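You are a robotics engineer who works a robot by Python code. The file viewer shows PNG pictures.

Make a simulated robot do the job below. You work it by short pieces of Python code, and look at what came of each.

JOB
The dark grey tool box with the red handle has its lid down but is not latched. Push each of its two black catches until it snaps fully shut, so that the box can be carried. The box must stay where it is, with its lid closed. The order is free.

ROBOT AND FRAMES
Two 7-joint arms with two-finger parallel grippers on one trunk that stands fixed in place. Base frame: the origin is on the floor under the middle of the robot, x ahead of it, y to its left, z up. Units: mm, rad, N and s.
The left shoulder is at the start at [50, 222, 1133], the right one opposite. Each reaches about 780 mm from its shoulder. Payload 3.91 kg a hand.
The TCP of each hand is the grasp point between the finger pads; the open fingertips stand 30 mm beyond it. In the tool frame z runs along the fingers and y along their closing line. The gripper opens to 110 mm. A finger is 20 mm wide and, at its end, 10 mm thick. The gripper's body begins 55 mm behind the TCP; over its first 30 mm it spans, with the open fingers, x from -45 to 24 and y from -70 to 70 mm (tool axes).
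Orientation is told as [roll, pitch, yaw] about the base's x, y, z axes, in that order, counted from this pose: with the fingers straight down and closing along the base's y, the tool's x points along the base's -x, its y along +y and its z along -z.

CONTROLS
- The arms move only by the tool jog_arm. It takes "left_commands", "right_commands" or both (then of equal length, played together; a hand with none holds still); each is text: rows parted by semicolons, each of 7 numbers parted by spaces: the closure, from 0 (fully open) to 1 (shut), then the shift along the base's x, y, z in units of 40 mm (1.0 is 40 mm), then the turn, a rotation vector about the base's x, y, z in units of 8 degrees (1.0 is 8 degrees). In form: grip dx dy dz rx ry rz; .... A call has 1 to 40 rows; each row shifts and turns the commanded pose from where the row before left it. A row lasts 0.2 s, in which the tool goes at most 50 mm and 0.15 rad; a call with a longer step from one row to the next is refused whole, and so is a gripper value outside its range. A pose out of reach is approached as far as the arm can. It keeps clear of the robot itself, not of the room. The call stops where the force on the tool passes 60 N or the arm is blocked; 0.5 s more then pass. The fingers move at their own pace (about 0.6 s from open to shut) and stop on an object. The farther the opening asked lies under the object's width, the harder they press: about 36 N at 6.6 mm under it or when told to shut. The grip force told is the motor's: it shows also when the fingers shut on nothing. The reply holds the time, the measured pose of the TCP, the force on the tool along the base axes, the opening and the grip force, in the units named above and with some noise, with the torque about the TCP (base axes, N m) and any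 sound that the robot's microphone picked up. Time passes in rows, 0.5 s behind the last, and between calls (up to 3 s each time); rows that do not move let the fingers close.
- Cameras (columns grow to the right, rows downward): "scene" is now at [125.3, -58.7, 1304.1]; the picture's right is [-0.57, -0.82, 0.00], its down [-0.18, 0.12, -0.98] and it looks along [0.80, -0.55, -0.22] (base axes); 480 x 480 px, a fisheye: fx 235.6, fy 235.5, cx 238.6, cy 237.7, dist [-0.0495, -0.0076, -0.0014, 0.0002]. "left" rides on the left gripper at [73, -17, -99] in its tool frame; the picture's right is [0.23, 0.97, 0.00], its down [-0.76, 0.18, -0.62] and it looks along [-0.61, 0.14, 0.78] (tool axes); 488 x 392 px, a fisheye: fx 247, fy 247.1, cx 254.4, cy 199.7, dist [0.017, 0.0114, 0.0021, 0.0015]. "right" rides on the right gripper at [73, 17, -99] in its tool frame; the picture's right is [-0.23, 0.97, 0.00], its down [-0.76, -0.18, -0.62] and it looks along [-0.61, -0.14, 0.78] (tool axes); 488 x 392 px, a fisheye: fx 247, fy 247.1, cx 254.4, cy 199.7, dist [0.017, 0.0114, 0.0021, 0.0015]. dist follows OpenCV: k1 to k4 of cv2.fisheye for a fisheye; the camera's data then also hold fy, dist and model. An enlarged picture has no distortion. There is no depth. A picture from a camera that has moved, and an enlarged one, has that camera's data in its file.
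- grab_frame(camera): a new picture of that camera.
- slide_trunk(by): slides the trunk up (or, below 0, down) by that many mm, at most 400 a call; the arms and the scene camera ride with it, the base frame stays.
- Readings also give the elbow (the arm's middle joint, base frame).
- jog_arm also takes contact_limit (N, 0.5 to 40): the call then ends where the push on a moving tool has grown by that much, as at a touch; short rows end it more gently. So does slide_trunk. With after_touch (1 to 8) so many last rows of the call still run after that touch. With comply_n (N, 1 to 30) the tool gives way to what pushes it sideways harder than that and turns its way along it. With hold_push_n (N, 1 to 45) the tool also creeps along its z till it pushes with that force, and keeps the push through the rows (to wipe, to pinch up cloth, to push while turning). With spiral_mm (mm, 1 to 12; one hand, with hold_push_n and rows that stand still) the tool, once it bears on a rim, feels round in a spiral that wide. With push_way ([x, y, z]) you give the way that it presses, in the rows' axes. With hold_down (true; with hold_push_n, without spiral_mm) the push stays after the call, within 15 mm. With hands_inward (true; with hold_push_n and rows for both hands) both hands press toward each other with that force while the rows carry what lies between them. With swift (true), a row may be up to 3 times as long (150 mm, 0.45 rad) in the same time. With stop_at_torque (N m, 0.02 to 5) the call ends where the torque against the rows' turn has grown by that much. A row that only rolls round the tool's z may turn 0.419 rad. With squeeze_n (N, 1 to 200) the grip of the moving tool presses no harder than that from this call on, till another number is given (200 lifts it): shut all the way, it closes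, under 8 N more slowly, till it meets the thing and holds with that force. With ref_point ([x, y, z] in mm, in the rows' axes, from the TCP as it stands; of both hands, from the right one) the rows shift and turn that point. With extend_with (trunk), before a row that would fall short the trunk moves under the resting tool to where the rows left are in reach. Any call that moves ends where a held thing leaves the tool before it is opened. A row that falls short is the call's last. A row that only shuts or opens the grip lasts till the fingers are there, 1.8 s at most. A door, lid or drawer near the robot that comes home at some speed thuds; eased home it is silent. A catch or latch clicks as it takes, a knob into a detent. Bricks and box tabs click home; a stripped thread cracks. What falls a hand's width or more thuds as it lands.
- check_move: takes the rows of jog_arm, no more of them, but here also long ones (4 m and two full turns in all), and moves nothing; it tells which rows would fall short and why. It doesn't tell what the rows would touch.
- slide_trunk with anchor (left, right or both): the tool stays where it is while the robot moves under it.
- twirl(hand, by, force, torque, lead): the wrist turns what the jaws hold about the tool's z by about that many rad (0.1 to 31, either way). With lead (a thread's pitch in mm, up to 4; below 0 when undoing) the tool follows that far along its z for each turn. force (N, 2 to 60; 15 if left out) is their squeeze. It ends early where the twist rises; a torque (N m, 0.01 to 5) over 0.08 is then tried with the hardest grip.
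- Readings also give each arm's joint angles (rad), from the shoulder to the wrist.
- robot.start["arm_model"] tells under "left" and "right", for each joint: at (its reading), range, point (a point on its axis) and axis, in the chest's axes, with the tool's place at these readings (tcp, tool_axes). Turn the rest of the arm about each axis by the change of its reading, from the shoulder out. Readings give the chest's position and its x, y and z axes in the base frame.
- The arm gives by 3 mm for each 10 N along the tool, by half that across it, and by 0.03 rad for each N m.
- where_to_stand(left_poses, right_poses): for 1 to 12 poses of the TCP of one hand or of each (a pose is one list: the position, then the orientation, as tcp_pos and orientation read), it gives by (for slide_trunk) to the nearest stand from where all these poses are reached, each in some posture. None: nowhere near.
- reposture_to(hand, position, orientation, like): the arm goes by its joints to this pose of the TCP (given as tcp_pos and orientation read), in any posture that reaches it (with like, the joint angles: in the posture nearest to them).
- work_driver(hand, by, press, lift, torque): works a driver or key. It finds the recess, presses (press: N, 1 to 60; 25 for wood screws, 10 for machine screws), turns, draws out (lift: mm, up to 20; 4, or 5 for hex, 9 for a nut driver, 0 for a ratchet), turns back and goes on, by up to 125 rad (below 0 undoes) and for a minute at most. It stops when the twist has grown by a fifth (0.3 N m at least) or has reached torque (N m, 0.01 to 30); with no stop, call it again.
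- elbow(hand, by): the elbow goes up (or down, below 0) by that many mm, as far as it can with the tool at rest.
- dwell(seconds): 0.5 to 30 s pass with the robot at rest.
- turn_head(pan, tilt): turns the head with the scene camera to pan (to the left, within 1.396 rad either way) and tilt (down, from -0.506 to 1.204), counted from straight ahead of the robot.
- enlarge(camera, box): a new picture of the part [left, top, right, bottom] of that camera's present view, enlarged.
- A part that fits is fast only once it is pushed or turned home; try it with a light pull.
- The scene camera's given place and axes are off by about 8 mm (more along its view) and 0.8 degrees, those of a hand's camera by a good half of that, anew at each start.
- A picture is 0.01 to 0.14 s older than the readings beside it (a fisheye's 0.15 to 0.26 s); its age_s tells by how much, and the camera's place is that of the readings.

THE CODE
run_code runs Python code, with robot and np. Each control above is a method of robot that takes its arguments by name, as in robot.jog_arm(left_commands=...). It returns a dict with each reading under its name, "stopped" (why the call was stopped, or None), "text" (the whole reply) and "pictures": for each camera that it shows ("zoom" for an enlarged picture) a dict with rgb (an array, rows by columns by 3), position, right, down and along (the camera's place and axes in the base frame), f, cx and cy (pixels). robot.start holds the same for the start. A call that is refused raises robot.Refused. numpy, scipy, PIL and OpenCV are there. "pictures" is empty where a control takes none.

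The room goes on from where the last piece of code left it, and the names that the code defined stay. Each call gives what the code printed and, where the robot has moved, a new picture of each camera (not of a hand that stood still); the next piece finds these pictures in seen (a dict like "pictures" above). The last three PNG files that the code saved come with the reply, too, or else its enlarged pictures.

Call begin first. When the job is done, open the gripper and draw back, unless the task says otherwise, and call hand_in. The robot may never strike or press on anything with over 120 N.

Request:
begin()

```text
The code runs in /workdir/runs/start0.
time_s: 0.0
left_tcp_pos: [397.7, -70.7, 1083.4]
left_orientation: [-0.001, 0.001, 0.002]
left_contact_force: [0.9, -0.1, -0.6]
left_moment: [0.01, -0.01, 0.0]
left_finger_gap: 110.0
left_grip_force: 0.1
left_joint angles: [2.002, 0.014, -1.63, 1.386, -1.138, 1.599, -1.773]
left_elbow: [320.7, 205.0, 1256.0]
right_tcp_pos: [343.6, -376.4, 1070.7]
right_orientation: [0.001, 0.0, 0.0]
right_contact_force: [0.2, -0.2, 0.1]
right_moment: [0.04, 0.0, 0.01]
right_finger_gap: 109.8
right_grip_force: 0.0
right_joint angles: [-0.099, 1.953, 0.304, 1.977, -1.145, 1.59, -2.653]
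right_elbow: [80.0, -494.0, 1248.8]
trunk travel left (down, up): [-375.0, 107.0]
chest position: [0.3, -0.3, 1132.7]
chest axes: [[1.0, 0.0, 0.0], [0.0, 1.0, 0.0], [0.0, 0.0, 1.0]]
head pan, tilt: [-0.604, 0.218]
at 0 s; pictures: scene, right, left
```

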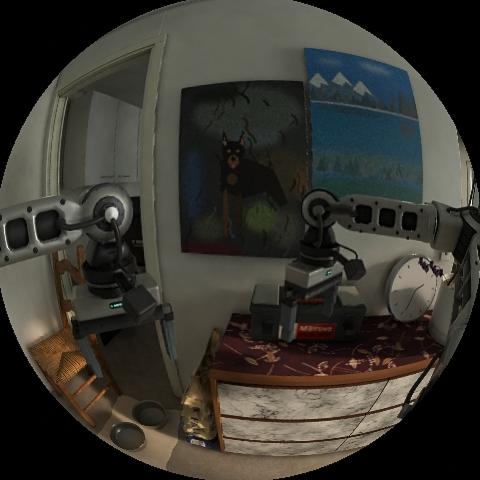

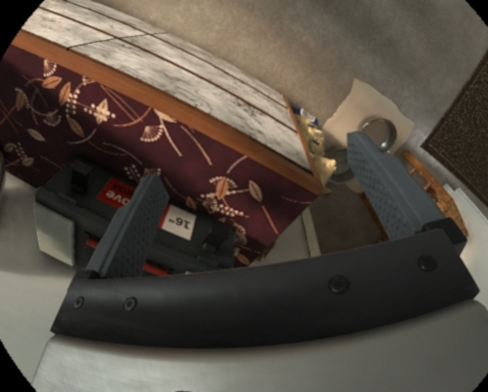

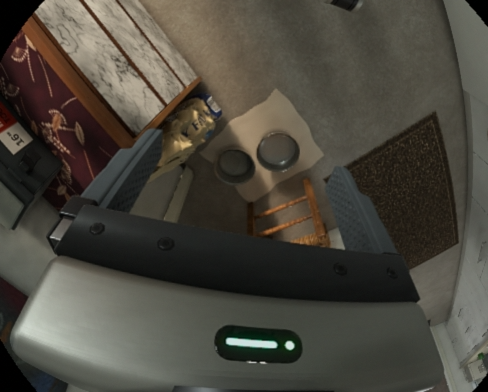

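```python
print(robot.start.keys())
for k,v in robot.start.items():
    if k not in('pictures','text'): print(k,v)
for k,v in robot.start['pictures'].items():
    print(k,{a:(b if a!='rgb' else b.shape) for a,b in v.items()})
r=robot.enlarge(camera='scene',box=[230,250,390,410])
r2=robot.enlarge(camera='right',box=[20,120,260,320])
print(r['text'])
```

```text
dict_keys(['stopped', 'text', 'time_s', 'left_tcp_pos', 'left_orientation', 'left_contact_force', 'left_moment', 'left_finger_gap', 'left_grip_force', 'left_joint angles', 'left_elbow', 'right_tcp_pos', 'right_orientation', 'right_contact_force', 'right_moment', 'right_finger_gap', 'right_grip_force', 'right_joint angles', 'right_elbow', 'trunk travel left (down, up)', 'chest position', 'chest axes', 'head pan, tilt', 'pictures', 'arm_model'])
stopped None
time_s 0.0
left_tcp_pos [397.7, -70.7, 1083.4]
left_orientation [-0.001, 0.001, 0.002]
left_contact_force [0.9, -0.1, -0.6]
left_moment [0.01, -0.01, 0.0]
left_finger_gap 110.0
left_grip_force 0.1
left_joint angles [2.002, 0.014, -1.63, 1.386, -1.138, 1.599, -1.773]
left_elbow [320.7, 205.0, 1256.0]
right_tcp_pos [343.6, -376.4, 1070.7]
right_orientation [0.001, 0.0, 0.0]
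right_contact_force [0.2, -0.2, 0.1]
right_moment [0.04, 0.0, 0.01]
right_finger_gap 109.8
right_grip_force 0.0
right_joint angles [-0.099, 1.953, 0.304, 1.977, -1.145, 1.59, -2.653]
right_elbow [80.0, -494.0, 1248.8]
trunk travel left (down, up) [-375.0, 107.0]
chest position [0.3, -0.3, 1132.7]
chest axes [[1.0, 0.0, 0.0], [0.0, 1.0, 0.0], [0.0, 0.0, 1.0]]
head pan, tilt [-0.604, 0.218]
arm_model {'left': {'at': [2.00259, 0.01326, -1.63084, 1.38614, -1.13726, 1.5989, -1.77395], 'range': [[-1.15192, 2.96706], [-0.40143, 2.56563], [-2.56563, 2.56563], [0.03491, 2.51327], [-2.86234, 2.86234], [-2.00713, 2.00713], [-3.00197, 3.00197]], 'point': [[50.0, 157.8, 0.0], [50.0, 222.2, 0.0], [131.1, 223.4, 37.4], [321.0, 206.2, 123.6], [357.5, 120.0, 134.6], [397.3, -71.7, 140.3], [397.3, -71.7, 85.3]], 'axis': [[0.0, -1.0, 0.0], [-0.4185, 0.0, 0.9082], [-0.9081, -0.0133, -0.4185], [0.417, 0.0599, -0.9069], [-0.2033, 0.9787, -0.0288], [0.9791, 0.2034, 0.0004], [-0.0006, 0.0007, 1.0]], 'slides': [False, False, False, False, False, False, False], 'tcp': [397.4, -71.8, -49.7], 'tool_axes': [[-1.0, -0.0016, -0.0006], [-0.0016, 1.0, -0.0007], [0.0006, -0.0007, -1.0]]}, 'right': {'at': [-0.09983, 1.9539, 0.30369, 1.97693, -1.14494, 1.58982, -2.6529], 'range': [[-1.15192, 2.96706], [-0.40143, 2.56563], [-2.56563, 2.56563], [0.03491, 2.51327], [-2.86234, 2.86234], [-2.00713, 2.00713], [-3.00197, 3.00197]], 'point': [[50.0, -157.8, 0.0], [50.0, -222.2, 0.0], [53.3, -305.0, 33.2], [80.6, -496.0, 114.3], [170.4, -469.0, 124.3], [343.3, -377.1, 128.1], [343.3, -377.1, 73.1]], 'axis': [[0.0, -1.0, 0.0], [-0.995, 0.0, 0.0997], [0.0372, -0.9275, 0.3719], [-0.2094, 0.3566, 0.9105], [0.8829, 0.4691, 0.0193], [-0.4692, 0.8831, -0.0001], [0.0002, 0.0, -1.0]], 'slides': [False, False, False, False,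 False, False, False], 'tcp': [343.4, -377.1, -61.9], 'tool_axes': [[-1.0, 0.0003, -0.0002], [0.0003, 1.0, 0.0], [0.0002, 0.0, -1.0]]}}
scene {'position': array([ 125.3,  -58.7, 1304.1]), 'right': array([-0.5672, -0.8236,  0.    ]), 'down': array([-0.1785,  0.1229, -0.9762]), 'along': array([ 0.804 , -0.5537, -0.2167]), 'f': 235.6, 'cx': 238.6, 'cy': 237.7, 'fy': 235.5, 'dist': array([-0.0495, -0.0076, -0.0014,  0.0002]), 'model': 'fisheye', 'age_s': 0.252, 'rgb': (480, 480, 3)}
right {'position': array([ 270.1, -360. , 1168.4]), 'right': array([2.272e-01, 9.739e-01, 1.000e-04]), 'down': array([ 0.7622, -0.1779,  0.6224]), 'along': array([ 0.6061, -0.1413, -0.7827]), 'f': 247.0, 'cx': 254.4, 'cy': 199.7, 'fy': 247.1, 'dist': array([0.017 , 0.0114, 0.0021, 0.0015]), 'model': 'fisheye', 'age_s': 0.166, 'rgb': (392, 488, 3)}
left {'position': array([ 323.9,  -88.1, 1180.6]), 'right': array([-0.2296,  0.9733, -0.0014]), 'down': array([0.761 , 0.1805, 0.6232]), 'along': array([ 0.6068,  0.1421, -0.782 ]), 'f': 247.0, 'cx': 254.4, 'cy': 199.7, 'fy': 247.1, 'dist': array([0.017 , 0.0114, 0.0021, 0.0015]), 'model': 'fisheye', 'age_s': 0.189, 'rgb': (392, 488, 3)}
1.66 times; it has an f, cx and cy of its own
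at 0 s; pictures: 002_zoom.png, 003_zoom.png
```

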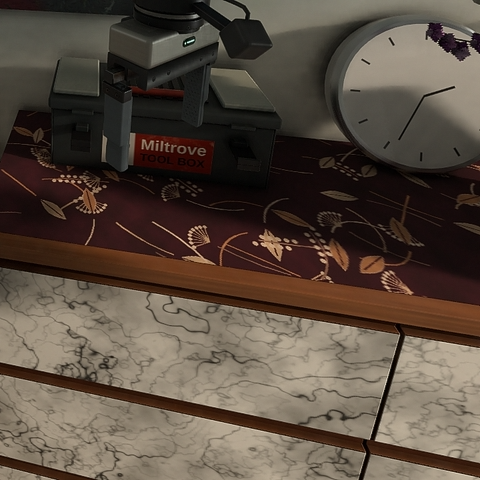

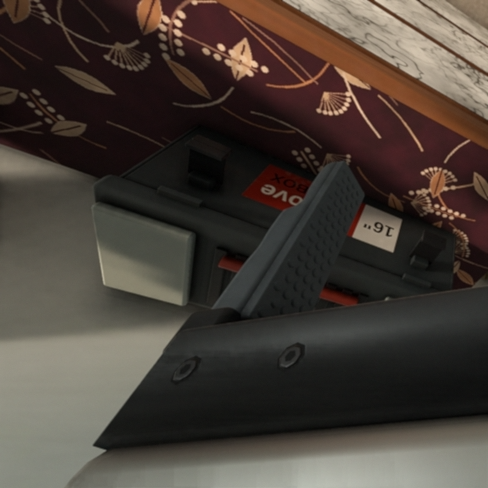

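```python
import cv2
from PIL import Image
from scipy.spatial.transform import Rotation as Rot
def ray(p,u,v):
    x=(u-p['cx'])/p['f']; y=(v-p['cy'])/p.get('fy',p['f'])
    if p.get('model')=='fisheye':
        td=np.hypot(x,y); k=p['dist']; t=td
        for _ in range(30):
            t=td/(1+k[0]*t**2+k[1]*t**4+k[2]*t**6+k[3]*t**8)
        d=np.array([np.sin(t)*x/td,np.sin(t)*y/td,np.cos(t)]) if td>1e-9 else np.array([0,0,1.])
    else:
        d=np.array([x,y,1.]); d/=np.linalg.norm(d)
    return np.array(p['position'],float), d[0]*np.array(p['right'])+d[1]*np.array(p['down'])+d[2]*np.array(p['along'])
def proj(p,X):
    d=np.array(X,float)-p['position']; c=np.array([d@p['right'],d@p['down'],d@p['along']])
    if p.get('model')=='fisheye':
        r=np.hypot(c[0],c[1]); t=np.arctan2(r,c[2]); k=p['dist']
        td=t*(1+k[0]*t**2+k[1]*t**4+k[2]*t**6+k[3]*t**8)
        return np.array([p['cx']+p['f']*td*c[0]/r,p['cy']+p.get('fy',p['f'])*td*c[1]/r])
    return np.array([p['cx']+p['f']*c[0]/c[2],p['cy']+p.get('fy',p['f'])*c[1]/c[2]])
def tri(*rays):
    A=np.zeros((3,3));b=np.zeros(3)
    for o,d in rays:
        d=d/np.linalg.norm(d);M=np.eye(3)-np.outer(d,d);A+=M;b+=M@o
    X=np.linalg.solve(A,b)
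    return X,[round(float(np.linalg.norm(np.cross(X-o,d/np.linalg.norm(d)))),1) for o,d in rays]
def onz(r,z):
    o,d=r; return o+d*(z-o[2])/d[2]
def save(p,name,gamma=0.6,scale=2):
    im=(255*(p['rgb']/255.)**gamma).astype(np.uint8)
    im=cv2.resize(im,None,fx=scale,fy=scale,interpolation=cv2.INTER_CUBIC)
    Image.fromarray(im).save(name)
zs=robot.enlarge(camera='scene',box=[240,260,380,400])['pictures']['zoom']
zs=robot.enlarge(camera='scene',box=[245,245,375,375])['pictures']['zoom']
zr=robot.enlarge(camera='right',box=[25,120,255,320])['pictures']['zoom']
zl=robot.enlarge(camera='left',box=[0,70,160,230])['pictures']['zoom']
save(zs,'a.png');save(zr,'b.png');save(zl,'c.png')
for z in (zs,zr,zl): print({a:(b if a!='rgb' else b.shape) for a,b in z.items()})
```

```text
{'position': array([ 125.3,  -58.7, 1304.1]), 'right': array([-0.5672, -0.8236,  0.    ]), 'down': array([-0.1785,  0.1229, -0.9762]), 'along': array([ 0.804 , -0.5537, -0.2167]), 'f': 609.1, 'cx': -16.1, 'cy': -19.0, 'age_s': 0.252, 'rgb': (480, 480, 3)}
{'position': array([ 270.1, -360. , 1168.4]), 'right': array([2.272e-01, 9.739e-01, 1.000e-04]), 'down': array([ 0.7622, -0.1779,  0.6224]), 'along': array([ 0.6061, -0.1413, -0.7827]), 'f': 342.1, 'cx': 486.9, 'cy': 195.7, 'age_s': 0.166, 'rgb': (488, 488, 3)}
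{'position': array([ 323.9,  -88.1, 1180.6]), 'right': array([-0.2296,  0.9733, -0.0014]), 'down': array([0.761 , 0.1805, 0.6232]), 'along': array([ 0.6068,  0.1421, -0.782 ]), 'f': 355.1, 'cx': 630.9, 'cy': 371.7, 'age_s': 0.189, 'rgb': (488, 488, 3)}
at 0 s; pictures: a.png, b.png, c.png
```

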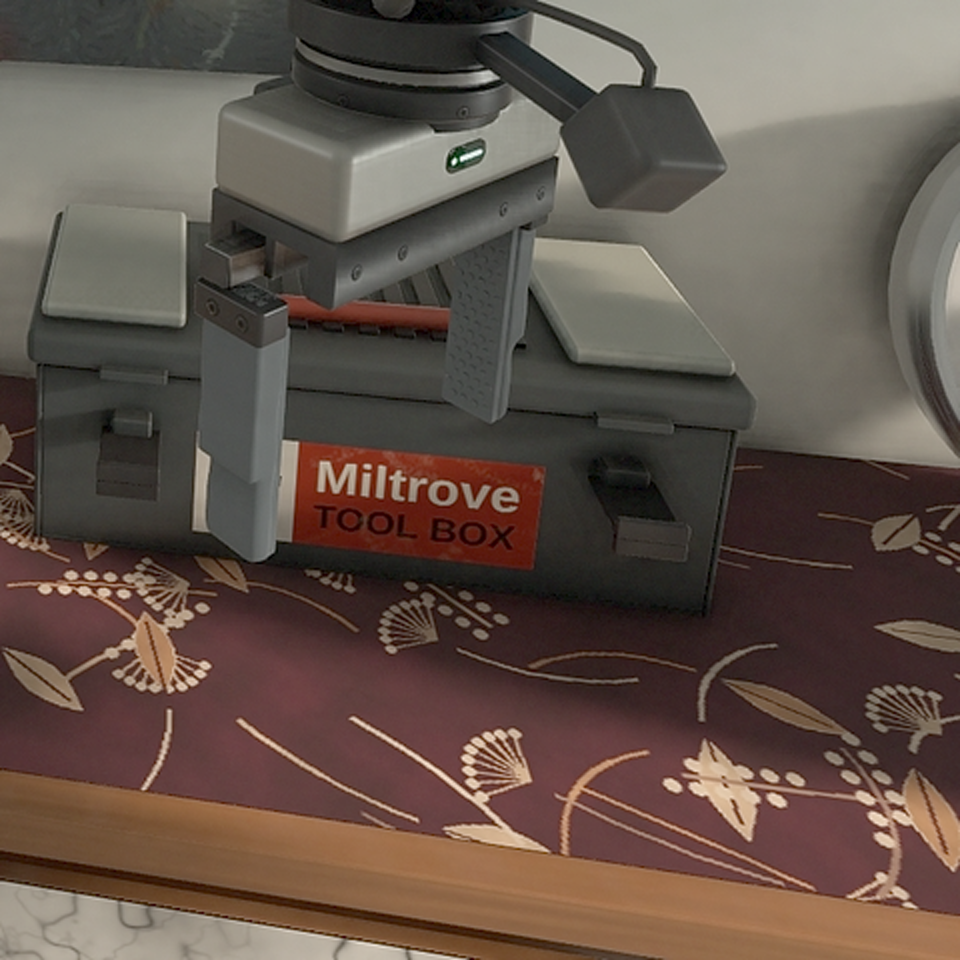

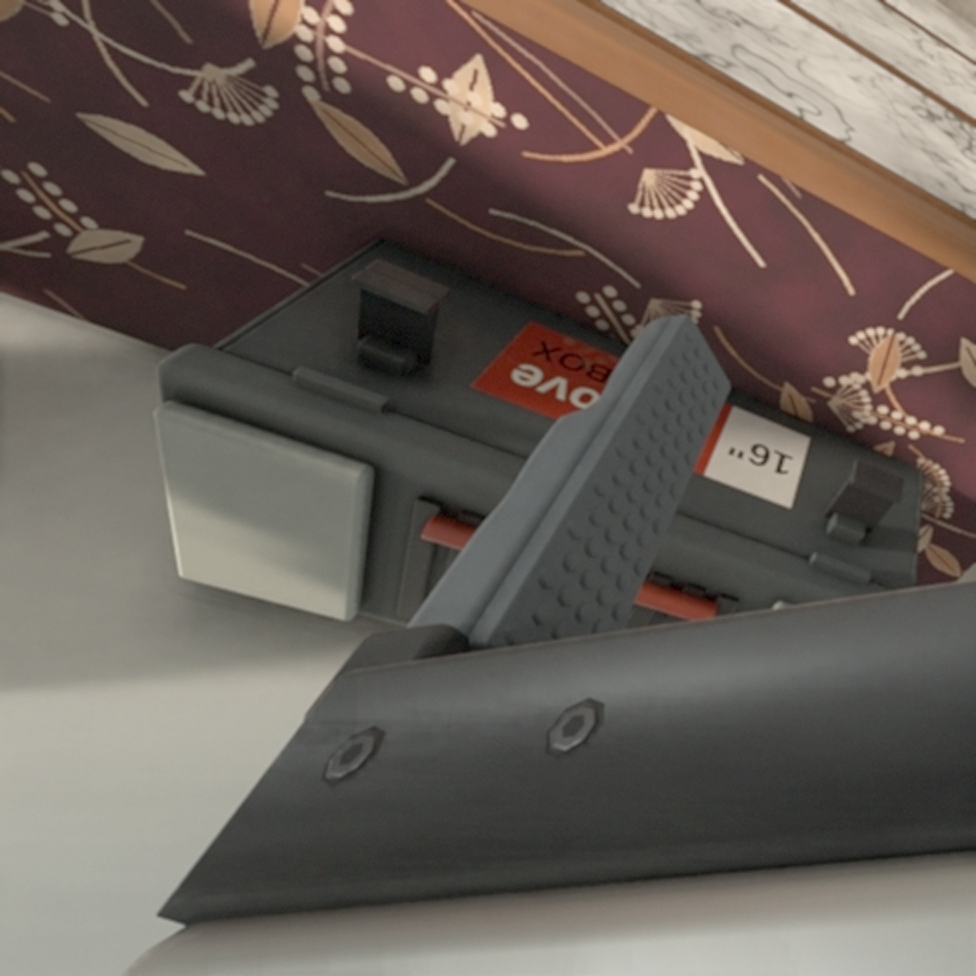

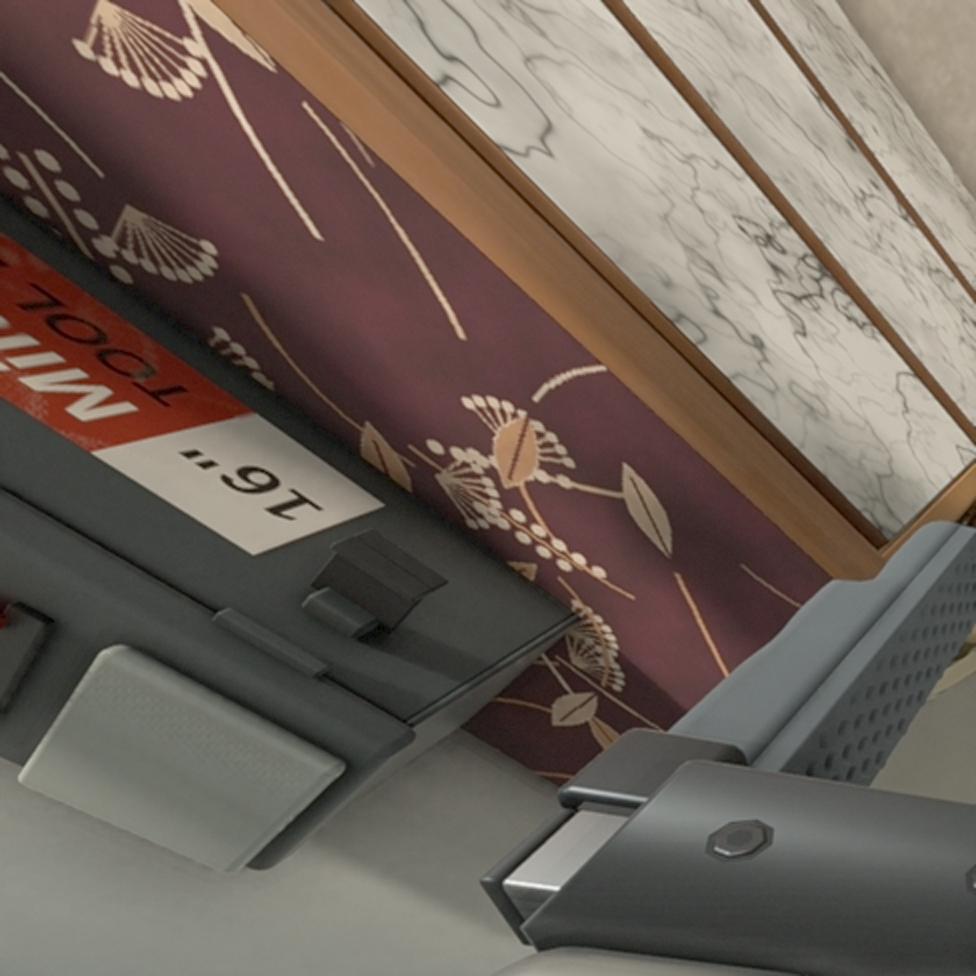

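```python
def R2(p,u,v,s=2): return ray(p,(u+.5)/s-.5,(v+.5)/s-.5)
np.set_printoptions(precision=1,suppress=True)
pts={
'lab_rb':[R2(zs,532,570),R2(zr,528,322)],
'lab_rt':[R2(zs,546,466),R2(zr,473,386)],
'box_br':[R2(zs,709,615),R2(zr,381,238)],
'box_bl':[R2(zs,37,540),R2(zl,580,617),R2(zr,918,465)],
'w_lb':[R2(zs,193,530),R2(zr,810,437),R2(zl,384,505)],
'w_lt':[R2(zr,795,507),R2(zl,252,554)],
'Rledge_r':[R2(zs,673,428),R2(zr,294,374)],
'Rledge_l':[R2(zs,598,421),R2(zr,385,404)],
'Lledge_r':[R2(zs,167,378),R2(zr,811,558),R2(zl,217,617)],
'Lledge_l':[R2(zs,100,373),R2(zr,870,578),R2(zl,322,674)],
'Rtip_r_top':[R2(zs,690,527),R2(zr,353,279)],
'Rtip_l_top':[R2(zs,619,519),R2(zr,430,313)],
'Rtip_r_bot':[R2(zs,686,562),R2(zr,378,259)],
'Rtip_l_bot':[R2(zs,615,555),R2(zr,449,288)],
'Rboss':[R2(zs,627,470),R2(zr,388,358)],
'Lboss':[R2(zs,132,421),R2(zr,846,528),R2(zl,338,615)],
'Ltip_l_bot':[R2(zs,96,494),R2(zl,448,580),R2(zr,908,480)],
'Ltip_r_bot':[R2(zs,156,500),R2(zl,372,530),R2(zr,858,460)],
'lidR_fr':[R2(zs,735,374),R2(zr,157,408)],
'lidR_br':[R2(zs,645,246),R2(zr,180,578)],
'lidL_fl':[R2(zs,43,316),R2(zl,345,768)],
'lidL_bl':[R2(zs,65,207),R2(zl,240,870)],
}
P={}
for k,v in pts.items():
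    P[k],e=tri(*v);print(k,P[k],e)
```

```text
lab_rb [ 438.5 -679.5  807.4] [7.5, 7.5]
lab_rt [ 428.1 -658.3  890.1] [5.9, 5.9]
box_br [ 364.7 -721.   812.2] [4.4, 4.4]
box_bl [ 673.9 -500.5  743. ] [13.5, 8.8, 5.8]
w_lb [ 597.5 -565.   770.6] [12.9, 4.9, 10.1]
w_lt [ 597.7 -568.   832.8] [4.6, 4.6]
Rledge_r [ 373.8 -667.1  942.6] [4.2, 4.2]
Rledge_l [ 401.6 -652.   935.7] [5.4, 5.4]
Lledge_r [ 611.  -549.5  878.6] [11.6, 3.1, 10.0]
Lledge_l [ 636.8 -516.6  880.5] [11.5, 2.4, 10.8]
Rtip_r_top [ 355.3 -656.5  901.1] [4.1, 4.1]
Rtip_l_top [ 382.7 -645.5  892.3] [4.9, 4.9]
Rtip_r_bot [ 357.2 -664.3  876.3] [4.8, 4.8]
Rtip_l_bot [ 381.8 -647.6  870.8] [6.3, 6.3]
Rboss [ 394.4 -671.1  903.8] [4.0, 4.0]
Lboss [ 624.5 -534.3  845.7] [12.7, 3.9, 10.2]
Ltip_l_bot [ 597.1 -480.7  833.5] [11.4, 10.5, 3.1]
Ltip_r_bot [ 576.4 -510.4  829.2] [11.9, 9.8, 4.0]
lidR_fr [ 359.9 -688.2  973. ] [2.6, 2.6]
lidR_br [ 341.9 -533.4 1088.8] [0.9, 0.9]
lidL_fl [ 650.2 -475.2  926.4] [10.3, 10.3]
lidL_bl [ 761.1 -583.8  924.7] [14.7, 14.7]
at 0 s; pictures: none, as the robot has not moved
```

```python
R0=np.diag([-1.,1,-1])
def o2R(o): return Rot.from_euler('xyz',o).as_matrix()@R0
def R2o(R): return Rot.from_matrix(R@R0.T).as_euler('xyz')
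last=robot.start
G=0.0
def state():
    return np.array(last['right_tcp_pos']),o2R(last['right_orientation'])
def mkrows(p0,Ra,p1,Rb,g,step=30,astep=0.12,n=None):
    dp=np.array(p1,float)-p0; rv=Rot.from_matrix(Rb@Ra.T).as_rotvec()
    if n is None: n=int(max(1,np.ceil(np.linalg.norm(dp)/step),np.ceil(np.linalg.norm(rv)/astep)))
    row=[g,*(dp/n/40),*(np.degrees(rv)/n/8)]
    return [row]*n
def txt(rows): return '; '.join(' '.join('%.5f'%x for x in r) for r in rows)
def show(r):
    print('t',r['time_s'],'stop',r['stopped'],'pos',r['right_tcp_pos'],'ori',r['right_orientation'],'F',r['right_contact_force'],'M',r['right_moment'],'gap',r['right_finger_gap'])
    for l in r['text'].split('\n'):
        if any(w in l.lower() for w in('sound','click','heard','thud','short','snap')): print('   >>',l)
def jog(rows,**kw):
    global last
    last=robot.jog_arm(right_commands=txt(rows),**kw); show(last); return last
def go(p,R=None,g=None,step=30,astep=0.12,**kw):
    global G
    if g is not None: G=g
    p0,Ra=state()
    return jog(mkrows(p0,Ra,p,Ra if R is None else R,G,step,astep),**kw)
def chk(p,R):
    p0,Ra=state()
    r=robot.check_move(right_commands=txt(mkrows(p0,Ra,p,R,G)));print(r['text'])
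Rv=o2R([0,0,np.radians(-50)])
chk([400,-440,1050],Rv)
r=go([400,-440,1050],Rv)
print(r['text'])
```

```text
every row is in reach
t 2.1 stop None pos [399.5, -440.5, 1050.6] ori [-0.001, 0.001, -0.874] F [-0.2, 0.0, -0.1] M [-0.02, 0.0, -0.02] gap 109.8
time_s: 2.1
left_tcp_pos: [397.7, -70.8, 1083.4]
left_orientation: [-0.001, 0.001, 0.002]
left_contact_force: [0.0, -1.1, -0.3]
left_moment: [0.01, 0.01, 0.0]
left_finger_gap: 110.0
left_grip_force: 0.2
left_joint angles: [2.002, 0.014, -1.63, 1.386, -1.138, 1.599, -1.773]
left_elbow: [320.7, 205.0, 1256.0]
right_tcp_pos: [399.5, -440.5, 1050.6]
right_orientation: [-0.001, 0.001, -0.874]
right_contact_force: [-0.2, 0.0, -0.1]
right_moment: [-0.02, 0.0, -0.02]
right_finger_gap: 109.8
right_grip_force: 0.1
right_joint angles: [-0.316, 2.084, 0.25, 1.653, -1.091, 1.436, -2.073]
right_elbow: [113.1, -479.8, 1269.1]
right joints allow a turn about the tool's z of: [5.411, -0.873]
trunk travel left (down, up): [-375.0, 107.0]
chest position: [0.3, -0.3, 1132.7]
chest axes: [[1.0, 0.0, 0.0], [0.0, 1.0, 0.0], [0.0, 0.0, 1.0]]
head pan, tilt: [-0.604, 0.218]
at 2 s; pictures: scene, right
```

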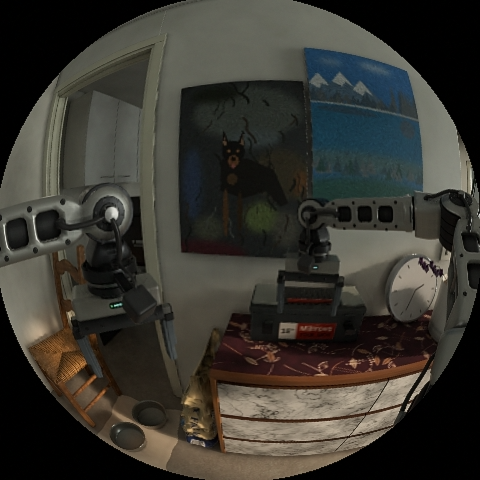

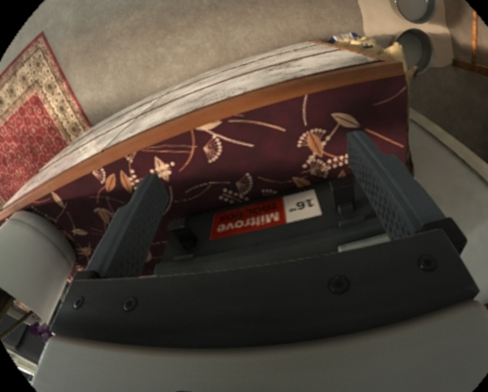

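```python
z1=robot.enlarge(camera='right',box=[150,130,380,300])['pictures']['zoom']
save(z1,'a.png')
zs2=robot.enlarge(camera='scene',box=[245,245,375,375])['pictures']['zoom']
save(zs2,'b.png')
def Rw(az,a,flip=False):
    az=np.radians(az);a=np.radians(a)
    n=np.array([np.cos(az),np.sin(az),0]);Z=np.array([0,0,1.])
    z=np.cos(a)*n-np.sin(a)*Z; x=np.sin(a)*n+np.cos(a)*Z
    if flip: x=-x
    return np.column_stack([x,np.cross(z,x),z])
for a in (90,60,45,30,15,0):
  for p in ([370,-630,850],[590,-490,850]):
    o=R2o(Rw(-56,a))
    try:
        r=robot.where_to_stand(right_poses=[[*p,*o]]); print(a,p,r['text'])
    except Exception as e: print(e)
```

```text
90 [370, -630, 850] by: -100.0
90 [590, -490, 850] by: None
60 [370, -630, 850] by: 0.0
60 [590, -490, 850] by: -100.0
45 [370, -630, 850] by: 0.0
45 [590, -490, 850] by: -100.0
30 [370, -630, 850] by: 0.0
30 [590, -490, 850] by: -200.0
15 [370, -630, 850] by: 0.0
15 [590, -490, 850] by: -100.0
solution.py:74: UserWarning: Gimbal lock detected. Setting third angle to zero since it is not possible to uniquely determine all angles.
0 [370, -630, 850] by: 0.0
0 [590, -490, 850] by: -200.0
at 2 s; pictures: scene, a.png, b.png
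```

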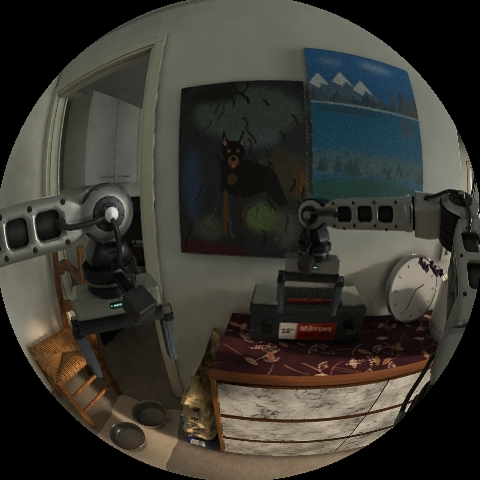

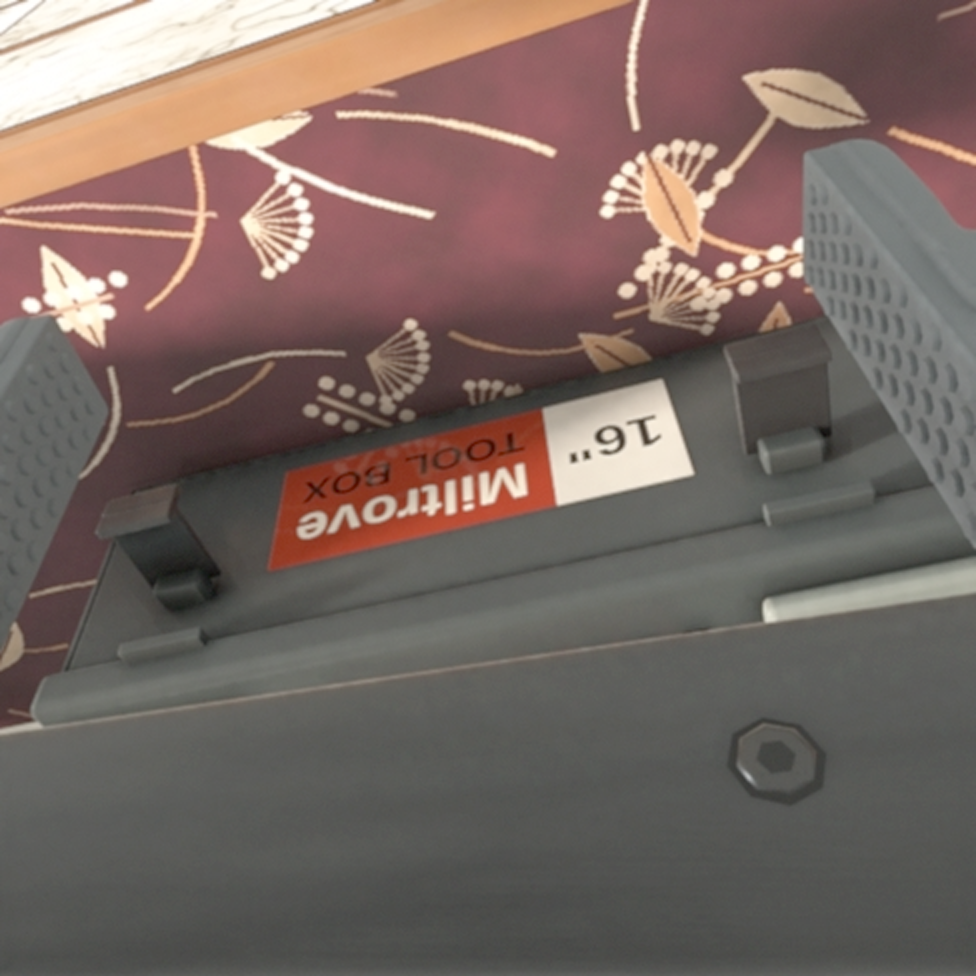

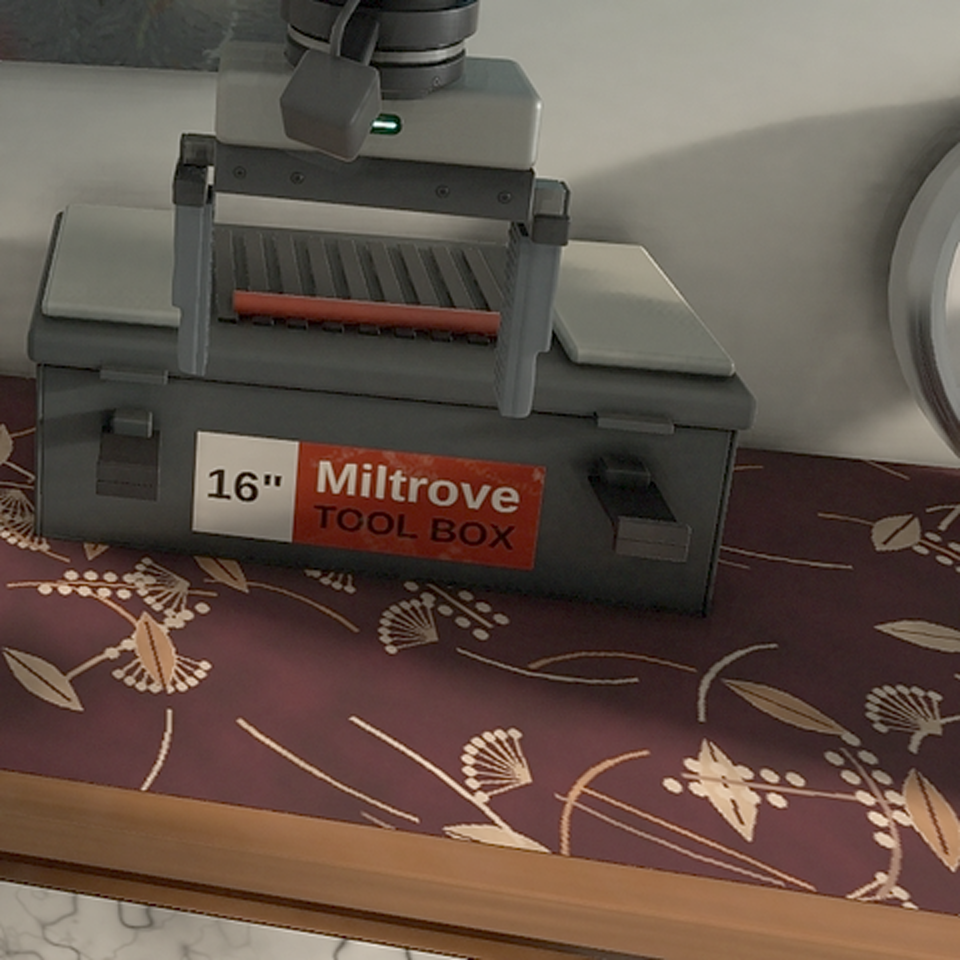

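```python
import warnings; warnings.filterwarnings('ignore')
rows=[[0,0,0,0,0,0,-186/8/24]]*24
print(robot.check_move(right_commands=txt(rows))['text'])
jog(rows)
chk([440,-500,1020],Rw(-56,30))
r=go([440,-500,1020],Rw(-56,30))
print(r['right_joint angles'],r['right_elbow'])
```

```text
every row is in reach
t 7.5 stop None pos [400.0, -442.8, 1052.0] ori [-0.003, -0.003, 2.165] F [-0.3, 0.4, 0.6] M [0.01, 0.0, 0.0] gap 109.8
every row is in reach
t 9.8 stop None pos [439.5, -497.6, 1016.9] ori [-0.002, 1.049, 2.158] F [-0.4, -0.7, 0.3] M [-0.03, -0.01, 0.03] gap 109.8
[-0.422, 2.278, -0.044, 2.089, -2.377, 1.164, 2.217] [147.1, -449.1, 1301.7]
at 10 s; pictures: scene, right
```

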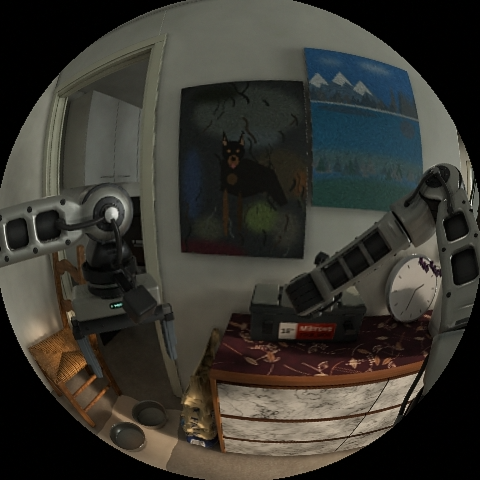

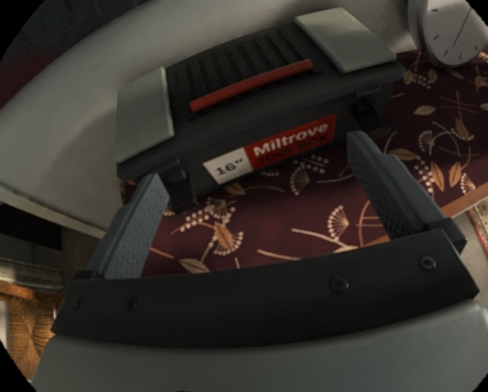

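```python
print(last['chest position'])
z2=robot.enlarge(camera='right',box=[105,0,415,240])['pictures']['zoom']
save(z2,'a.png')
r=go([340,-580,940],Rw(-56,25))
print(r['right_joint angles'],r['right_elbow'],r['chest position'])
z3=robot.enlarge(camera='right',box=[130,0,370,240])['pictures']['zoom']
save(z3,'b.png')
```

```text
[0.2, -0.2, 1132.9]
t 11.3 stop None pos [358.7, -564.5, 953.8] ori [0.006, 1.115, 2.175] F [-0.1, 0.1, 0.0] M [0.05, 0.01, 0.01] gap 109.8
   >> right hand out of reach, approached as far as the arm can: row 5 (row 5: joint 5 at its end (1 is at the shoulder); short by 6.0 mm and 0.0 rad)
[-0.323, 2.187, -0.522, 2.173, -2.862, 1.108, 2.529] [119.7, -470.9, 1282.6] [0.1, -0.4, 1134.0]
at 11 s; pictures: scene, right, a.png, b.png
```

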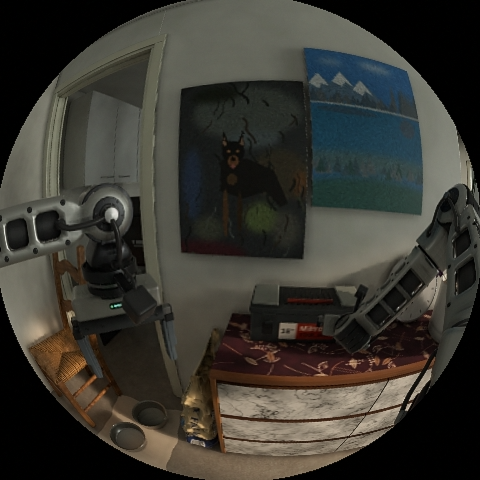

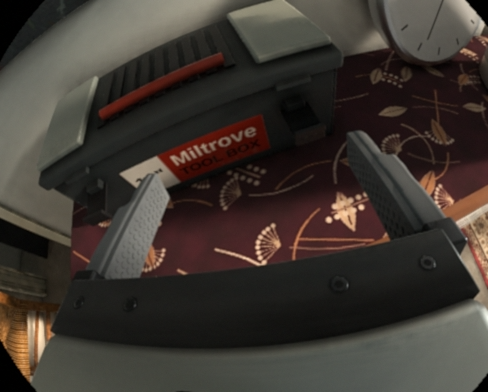

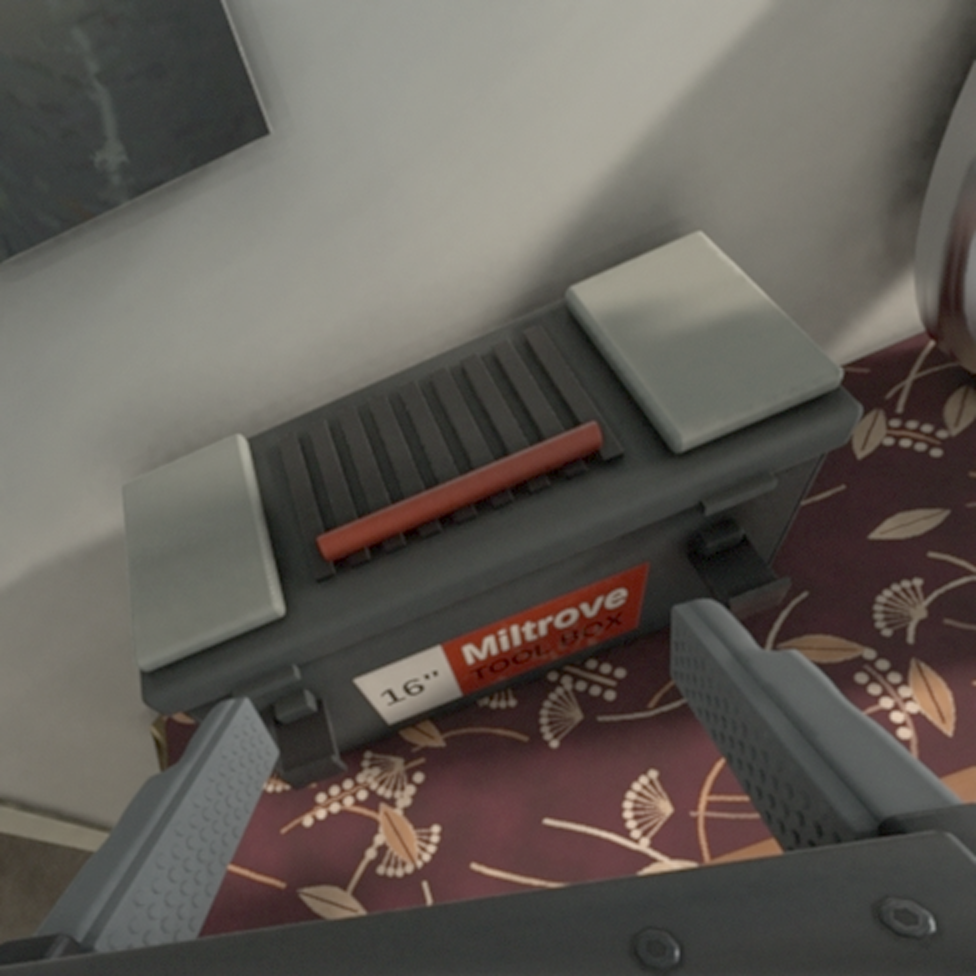

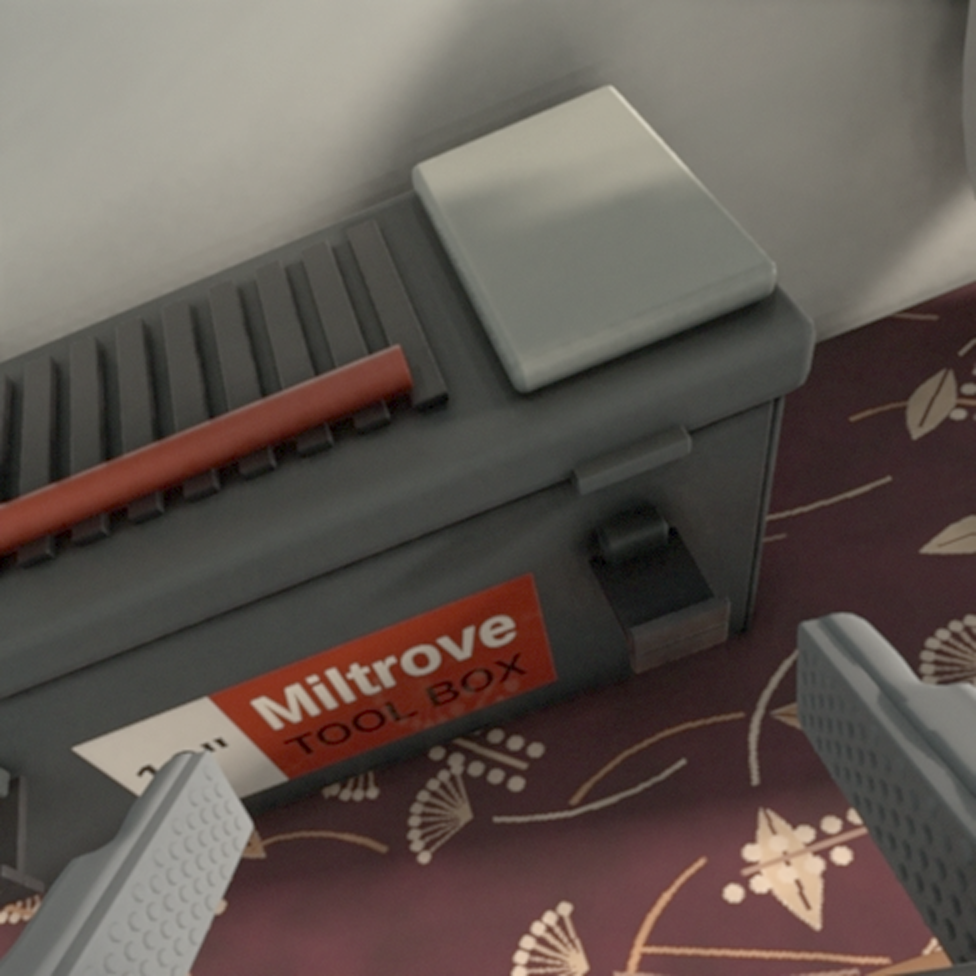

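```python
obs={
'lab_rb':[(zr,528,322),(z1,288,472),(z2,637,627),(z3,556,680)],
'lab_rt':[(zr,473,386),(z1,269,570),(z2,648,563),(z3,532,574)],
'w_lb':[(zr,810,437),(z1,663,379),(z2,389,725)],
'w_lt':[(zr,795,507),(z1,694,475),(z2,353,679),(z3,72,748)],
'w_rt':[(z1,556,506),(z2,440,645),(z3,208,696)],
'w_rb':[(zr,733,406),(z1,543,408),(z2,463,696),(z3,289,778)],
'box_br':[(zr,381,238),(z3,745,632)],
'Rledge_r':[(zr,294,374),(z1,119,655),(z2,776,482),(z3,690,443)],
'Rledge_l':[(zr,385,404),(z1,202,637),(z2,705,509),(z3,579,484)],
'Lledge_r':[(zr,811,558),(z1,766,514),(z2,299,672)],
'Rtip_r_top':[(zr,353,279),(z1,97,532),(z2,790,578),(z3,729,598)],
'Rtip_l_top':[(zr,430,313),(z1,168,518),(z3,629,631)],
'Rtip_r_bot':[(zr,378,259),(z1,107,501),(z2,781,601),(z3,725,641)],
'Rtip_l_bot':[(zr,449,288),(z1,176,485),(z3,635,673)],
'Rboss':[(zr,388,358),(z1,184,590),(z2,718,535),(z3,633,533)],
'Lboss':[(zr,846,528),(z1,792,452),(z2,296,706)],
'Ltip_r_top':[(z1,735,379),(z2,346,765)],
'Ltip_r_bot':[(z1,724,346),(z2,345,771),(zr,858,460)],
'lidR_fr':[(zr,157,408),(z2,842,378),(z3,776,275)],
'lidR_br':[(zr,180,578),(z2,701,233),(z3,611,87)],
'lidR_fl':[(zr,372,467),(z2,679,448),(z3,523,388)],
'fan':[(zr,657,170),(z1,242,221),(z2,668,808),(z3,585,970)],
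'fan2':[(z1,366,358),(z2,581,716),(z3,470,817)],
}
for k,v in obs.items():
    P[k],e=tri(*[R2(*o) for o in v]);print(k,P[k],e)
```

```text
lab_rb [ 442.6 -696.   788.4] [4.3, 1.3, 3.3, 3.9]
lab_rt [ 444.1 -698.6  853.1] [2.3, 2.4, 2.9, 3.4]
w_lb [ 581.7 -556.5  789.8] [3.9, 2.0, 3.4]
w_lt [ 584.6 -557.4  854.7] [1.7, 3.1, 2.8, 2.7]
w_rt [ 542.2 -599.6  854.8] [3.1, 2.5, 3.0]
w_rb [ 539.9 -599.   787.8] [3.2, 2.0, 3.0, 2.5]
box_br [ 364.8 -729.8  807.3] [1.7, 1.7]
Rledge_r [ 393.3 -732.9  895.3] [3.0, 3.0, 2.7, 4.6]
Rledge_l [ 422.  -707.6  893.2] [2.4, 2.6, 2.2, 3.8]
Lledge_r [ 587.1 -535.6  900.2] [3.6, 1.6, 2.4]
Rtip_r_top [ 366.4 -704.9  859.2] [2.3, 1.9, 2.7, 3.2]
Rtip_l_top [ 388.4 -670.1  871. ] [1.6, 1.4, 1.6]
Rtip_r_bot [ 364.8 -700.4  843.5] [2.7, 1.5, 3.0, 4.3]
Rtip_l_bot [ 386.2 -669.   851.7] [2.9, 2.4, 2.4]
Rboss [ 412.  -724.   859.3] [2.3, 1.9, 2.6, 3.8]
Lboss [ 604.3 -524.9  864.9] [3.8, 2.2, 2.6]
Ltip_r_top [ 548.5 -499.7  880.6] [3.2, 3.2]
Ltip_r_bot [ 560.  -503.3  847.9] [0.8, 3.3, 3.4]
lidR_fr [ 385.5 -784.1  915.4] [3.6, 0.6, 3.0]
lidR_br [ 493.7 -893.6  916.7] [3.5, 0.5, 3.2]
lidR_fl [ 446.4 -722.1  912. ] [2.4, 1.2, 2.9]
fan [ 375.3 -581.   764. ] [1.4, 3.0, 3.7, 2.9]
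fan2 [ 455.3 -621.8  769.7] [2.6, 3.2, 3.2]
at 11 s; pictures: none, as the robot has not moved
```

```python
r=go([380,-480,1030],Rw(-45,25))
print(r['right_joint angles'],r['right_elbow'])
am=robot.start['arm_model']['right']
def fk(q,chest):
    T=np.eye(4);pts=[]
    for i in range(7):
        a=np.array(am['axis'][i]);p=np.array(am['point'][i])
        pts.append((T@np.r_[p,1])[:3]+chest)
        Rm=Rot.from_rotvec(a/np.linalg.norm(a)*(q[i]-am['at'][i])).as_matrix()
        Ti=np.eye(4);Ti[:3,:3]=Rm;Ti[:3,3]=p-Rm@p
        T=T@Ti
    return (T@np.r_[am['tcp'],1])[:3]+chest,T[:3,:3]@np.array(am['tool_axes']).T,pts
from scipy.optimize import least_squares
rg=np.array(am['range'])
def ik(p,R,q0,chest,w=3):
    q0=np.array(q0,float)
    def f(q):
        a,b,_=fk(q,chest);return np.r_[a-p,300*Rot.from_matrix(b@R.T).as_rotvec(),w*(q-q0)]
    s=least_squares(f,np.clip(q0,rg[:,0]+.02,rg[:,1]-.02),bounds=(rg[:,0]+.01,rg[:,1]-.01));return s.x,np.linalg.norm(s.fun[:6])
print(fk(r['right_joint angles'],np.array(r['chest position']))[0])
np.set_printoptions(precision=2,suppress=True)
for cz in (1133,1033):
 for p in ([380,-480,1030],[345,-660,830],[390,-705,895],[540,-465,830],[580,-505,895]):
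  for q0 in ([-.3,1.6,0,1.9,.3,-1.1,-.6],[0,1.0,0,1.6,0,0,0]):
    q,e=ik(np.array(p),Rw(-45,15),q0,np.array([0,0,cz]));pp=fk(q,np.array([0,0,cz]))[2]
    print(cz,p,q,round(e,1),pp[3].round(),pp[5].round())
```

```text
t 12.6 stop None pos [380.1, -476.8, 1030.7] ori [0.008, 1.133, 2.354] F [0.4, 0.3, 0.3] M [0.01, 0.0, -0.02] gap 109.8
[-0.098, 2.288, -0.396, 2.403, -2.709, 1.143, 2.321] [86.3, -452.9, 1319.8]
[ 380.6 -477.1 1030.3]
1133 [380, -480, 1030] [-0.14  2.14 -0.41  2.42  0.18 -1.37 -0.81] 0.1 [  89. -478. 1282.] [ 250. -350. 1079.]
1133 [380, -480, 1030] [-0.14  2.14 -0.41  2.42  0.18 -1.37 -0.81] 0.1 [  89. -477. 1282.] [ 250. -350. 1079.]
1133 [345, -660, 830] [-0.66  1.62 -0.39  1.62 -0.53 -1.   -0.47] 0.1 [  70. -520. 1128.] [ 215. -530.  879.]
1133 [345, -660, 830] [-0.48  1.61 -0.54  1.62 -0.54 -0.99 -0.49] 0.1 [  66. -520. 1126.] [ 215. -530.  879.]
1133 [390, -705, 895] [-0.48  1.77 -0.47  1.52 -0.41 -0.79 -0.47] 0.1 [  89. -516. 1169.] [ 260. -575.  944.]
1133 [390, -705, 895] [-0.33  1.72 -0.56  1.52 -0.41 -0.77 -0.54] 0.1 [  77. -518. 1160.] [ 260. -575.  944.]
1133 [540, -465, 830] [ 0.4   0.83 -0.71  1.51 -0.47 -1.16 -1.48] 0.1 [ 146. -433.  945.] [ 410. -335.  879.]
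1133 [540, -465, 830] [ 0.37  0.8  -0.65  1.5  -0.49 -1.15 -1.51] 0.1 [ 143. -427.  938.] [ 410. -335.  879.]
1133 [580, -505, 895] [-1.14  2.56  0.08  1.55  0.39 -0.99 -0.45] 28.2 [ 285. -385. 1218.] [ 436. -380.  973.]
1133 [580, -505, 895] [ 0.56  0.87 -0.66  1.43 -0.31 -1.08 -1.65] 0.1 [ 170. -442.  971.] [ 450. -375.  944.]
1033 [380, -480, 1030] [ 0.21  2.36 -0.4   2.43  0.53 -1.14 -1.  ] 0.1 [  26. -437. 1238.] [ 250. -350. 1079.]
1033 [380, -480, 1030] [ 0.1   2.56 -0.42  2.43  0.5  -1.04 -0.79] 0.1 [  44. -394. 1277.] [ 250. -350. 1079.]
1033 [345, -660, 830] [-0.32  2.03 -0.82  1.86 -0.37 -1.   -0.28] 0.1 [ 100. -495. 1142.] [ 215. -530.  879.]
1033 [345, -660, 830] [-0.18  1.98 -0.89  1.86 -0.38 -0.97 -0.36] 0.1 [  81. -501. 1133.] [ 215. -530.  879.]
1033 [390, -705, 895] [-0.13  2.05 -0.78  1.68 -0.26 -0.69 -0.46] 0.1 [  80. -493. 1154.] [ 260. -575.  944.]
1033 [390, -705, 895] [-0.1   2.03 -0.79  1.68 -0.26 -0.69 -0.48] 0.1 [  76. -495. 1151.] [ 260. -575.  944.]
1033 [540, -465, 830] [-1.13  2.4   0.3   1.74  0.33 -1.26 -0.64] 0.1 [ 260. -419. 1111.] [ 410. -335.  879.]
1033 [540, -465, 830] [ 0.48  0.95 -0.63  1.74 -0.26 -1.3  -1.68] 0.1 [ 149. -458.  879.] [ 410. -335.  879.]
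1033 [580, -505, 895] [-0.98  2.38  0.27  1.6   0.43 -1.05 -0.81] 0.1 [ 243. -423. 1140.] [ 450. -375.  944.]
1033 [580, -505, 895] [ 0.71  0.97 -0.64  1.6  -0.1  -1.22 -1.84] 0.1 [ 177. -462.  909.] [ 450. -375.  944.]
at 13 s; pictures: scene, right
```

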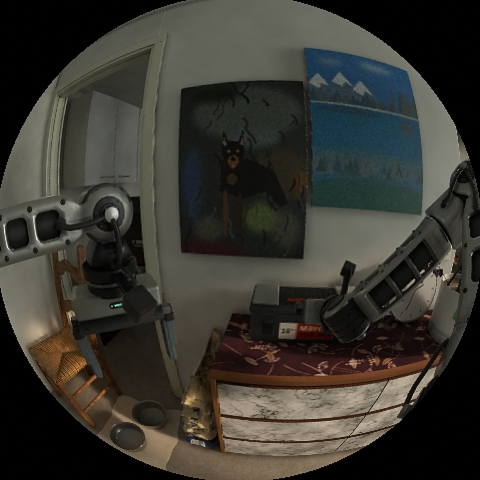

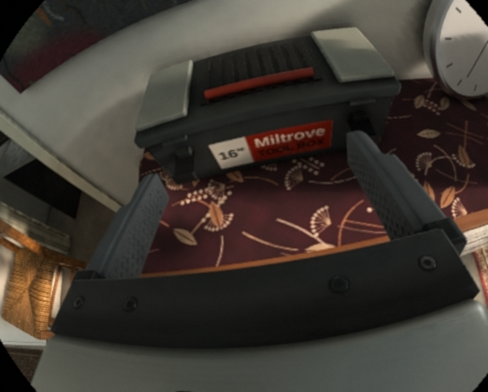

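```python
z4=robot.enlarge(camera='right',box=[130,0,410,220])['pictures']['zoom']
try:
    last=robot.reposture_to(hand='right',position=[380,-480,1030],orientation=list(R2o(Rw(-45,20))),like=[-0.14,2.14,-0.41,2.42,0.18,-1.37,-0.81])
    show(last);print(last['right_joint angles'],last['right_elbow'])
except robot.Refused as e: print(e)
save(z4,'a.png')
```

```text
t 17.1 stop None pos [380.6, -480.3, 1029.6] ori [0.006, 1.221, 2.358] F [0.5, 0.0, -0.8] M [0.01, 0.01, 0.0] gap 109.8
[-0.077, 2.178, -0.421, 2.417, 0.302, -1.269, -0.852] [81.0, -471.9, 1292.9]
at 17 s; pictures: scene, right, a.png
```

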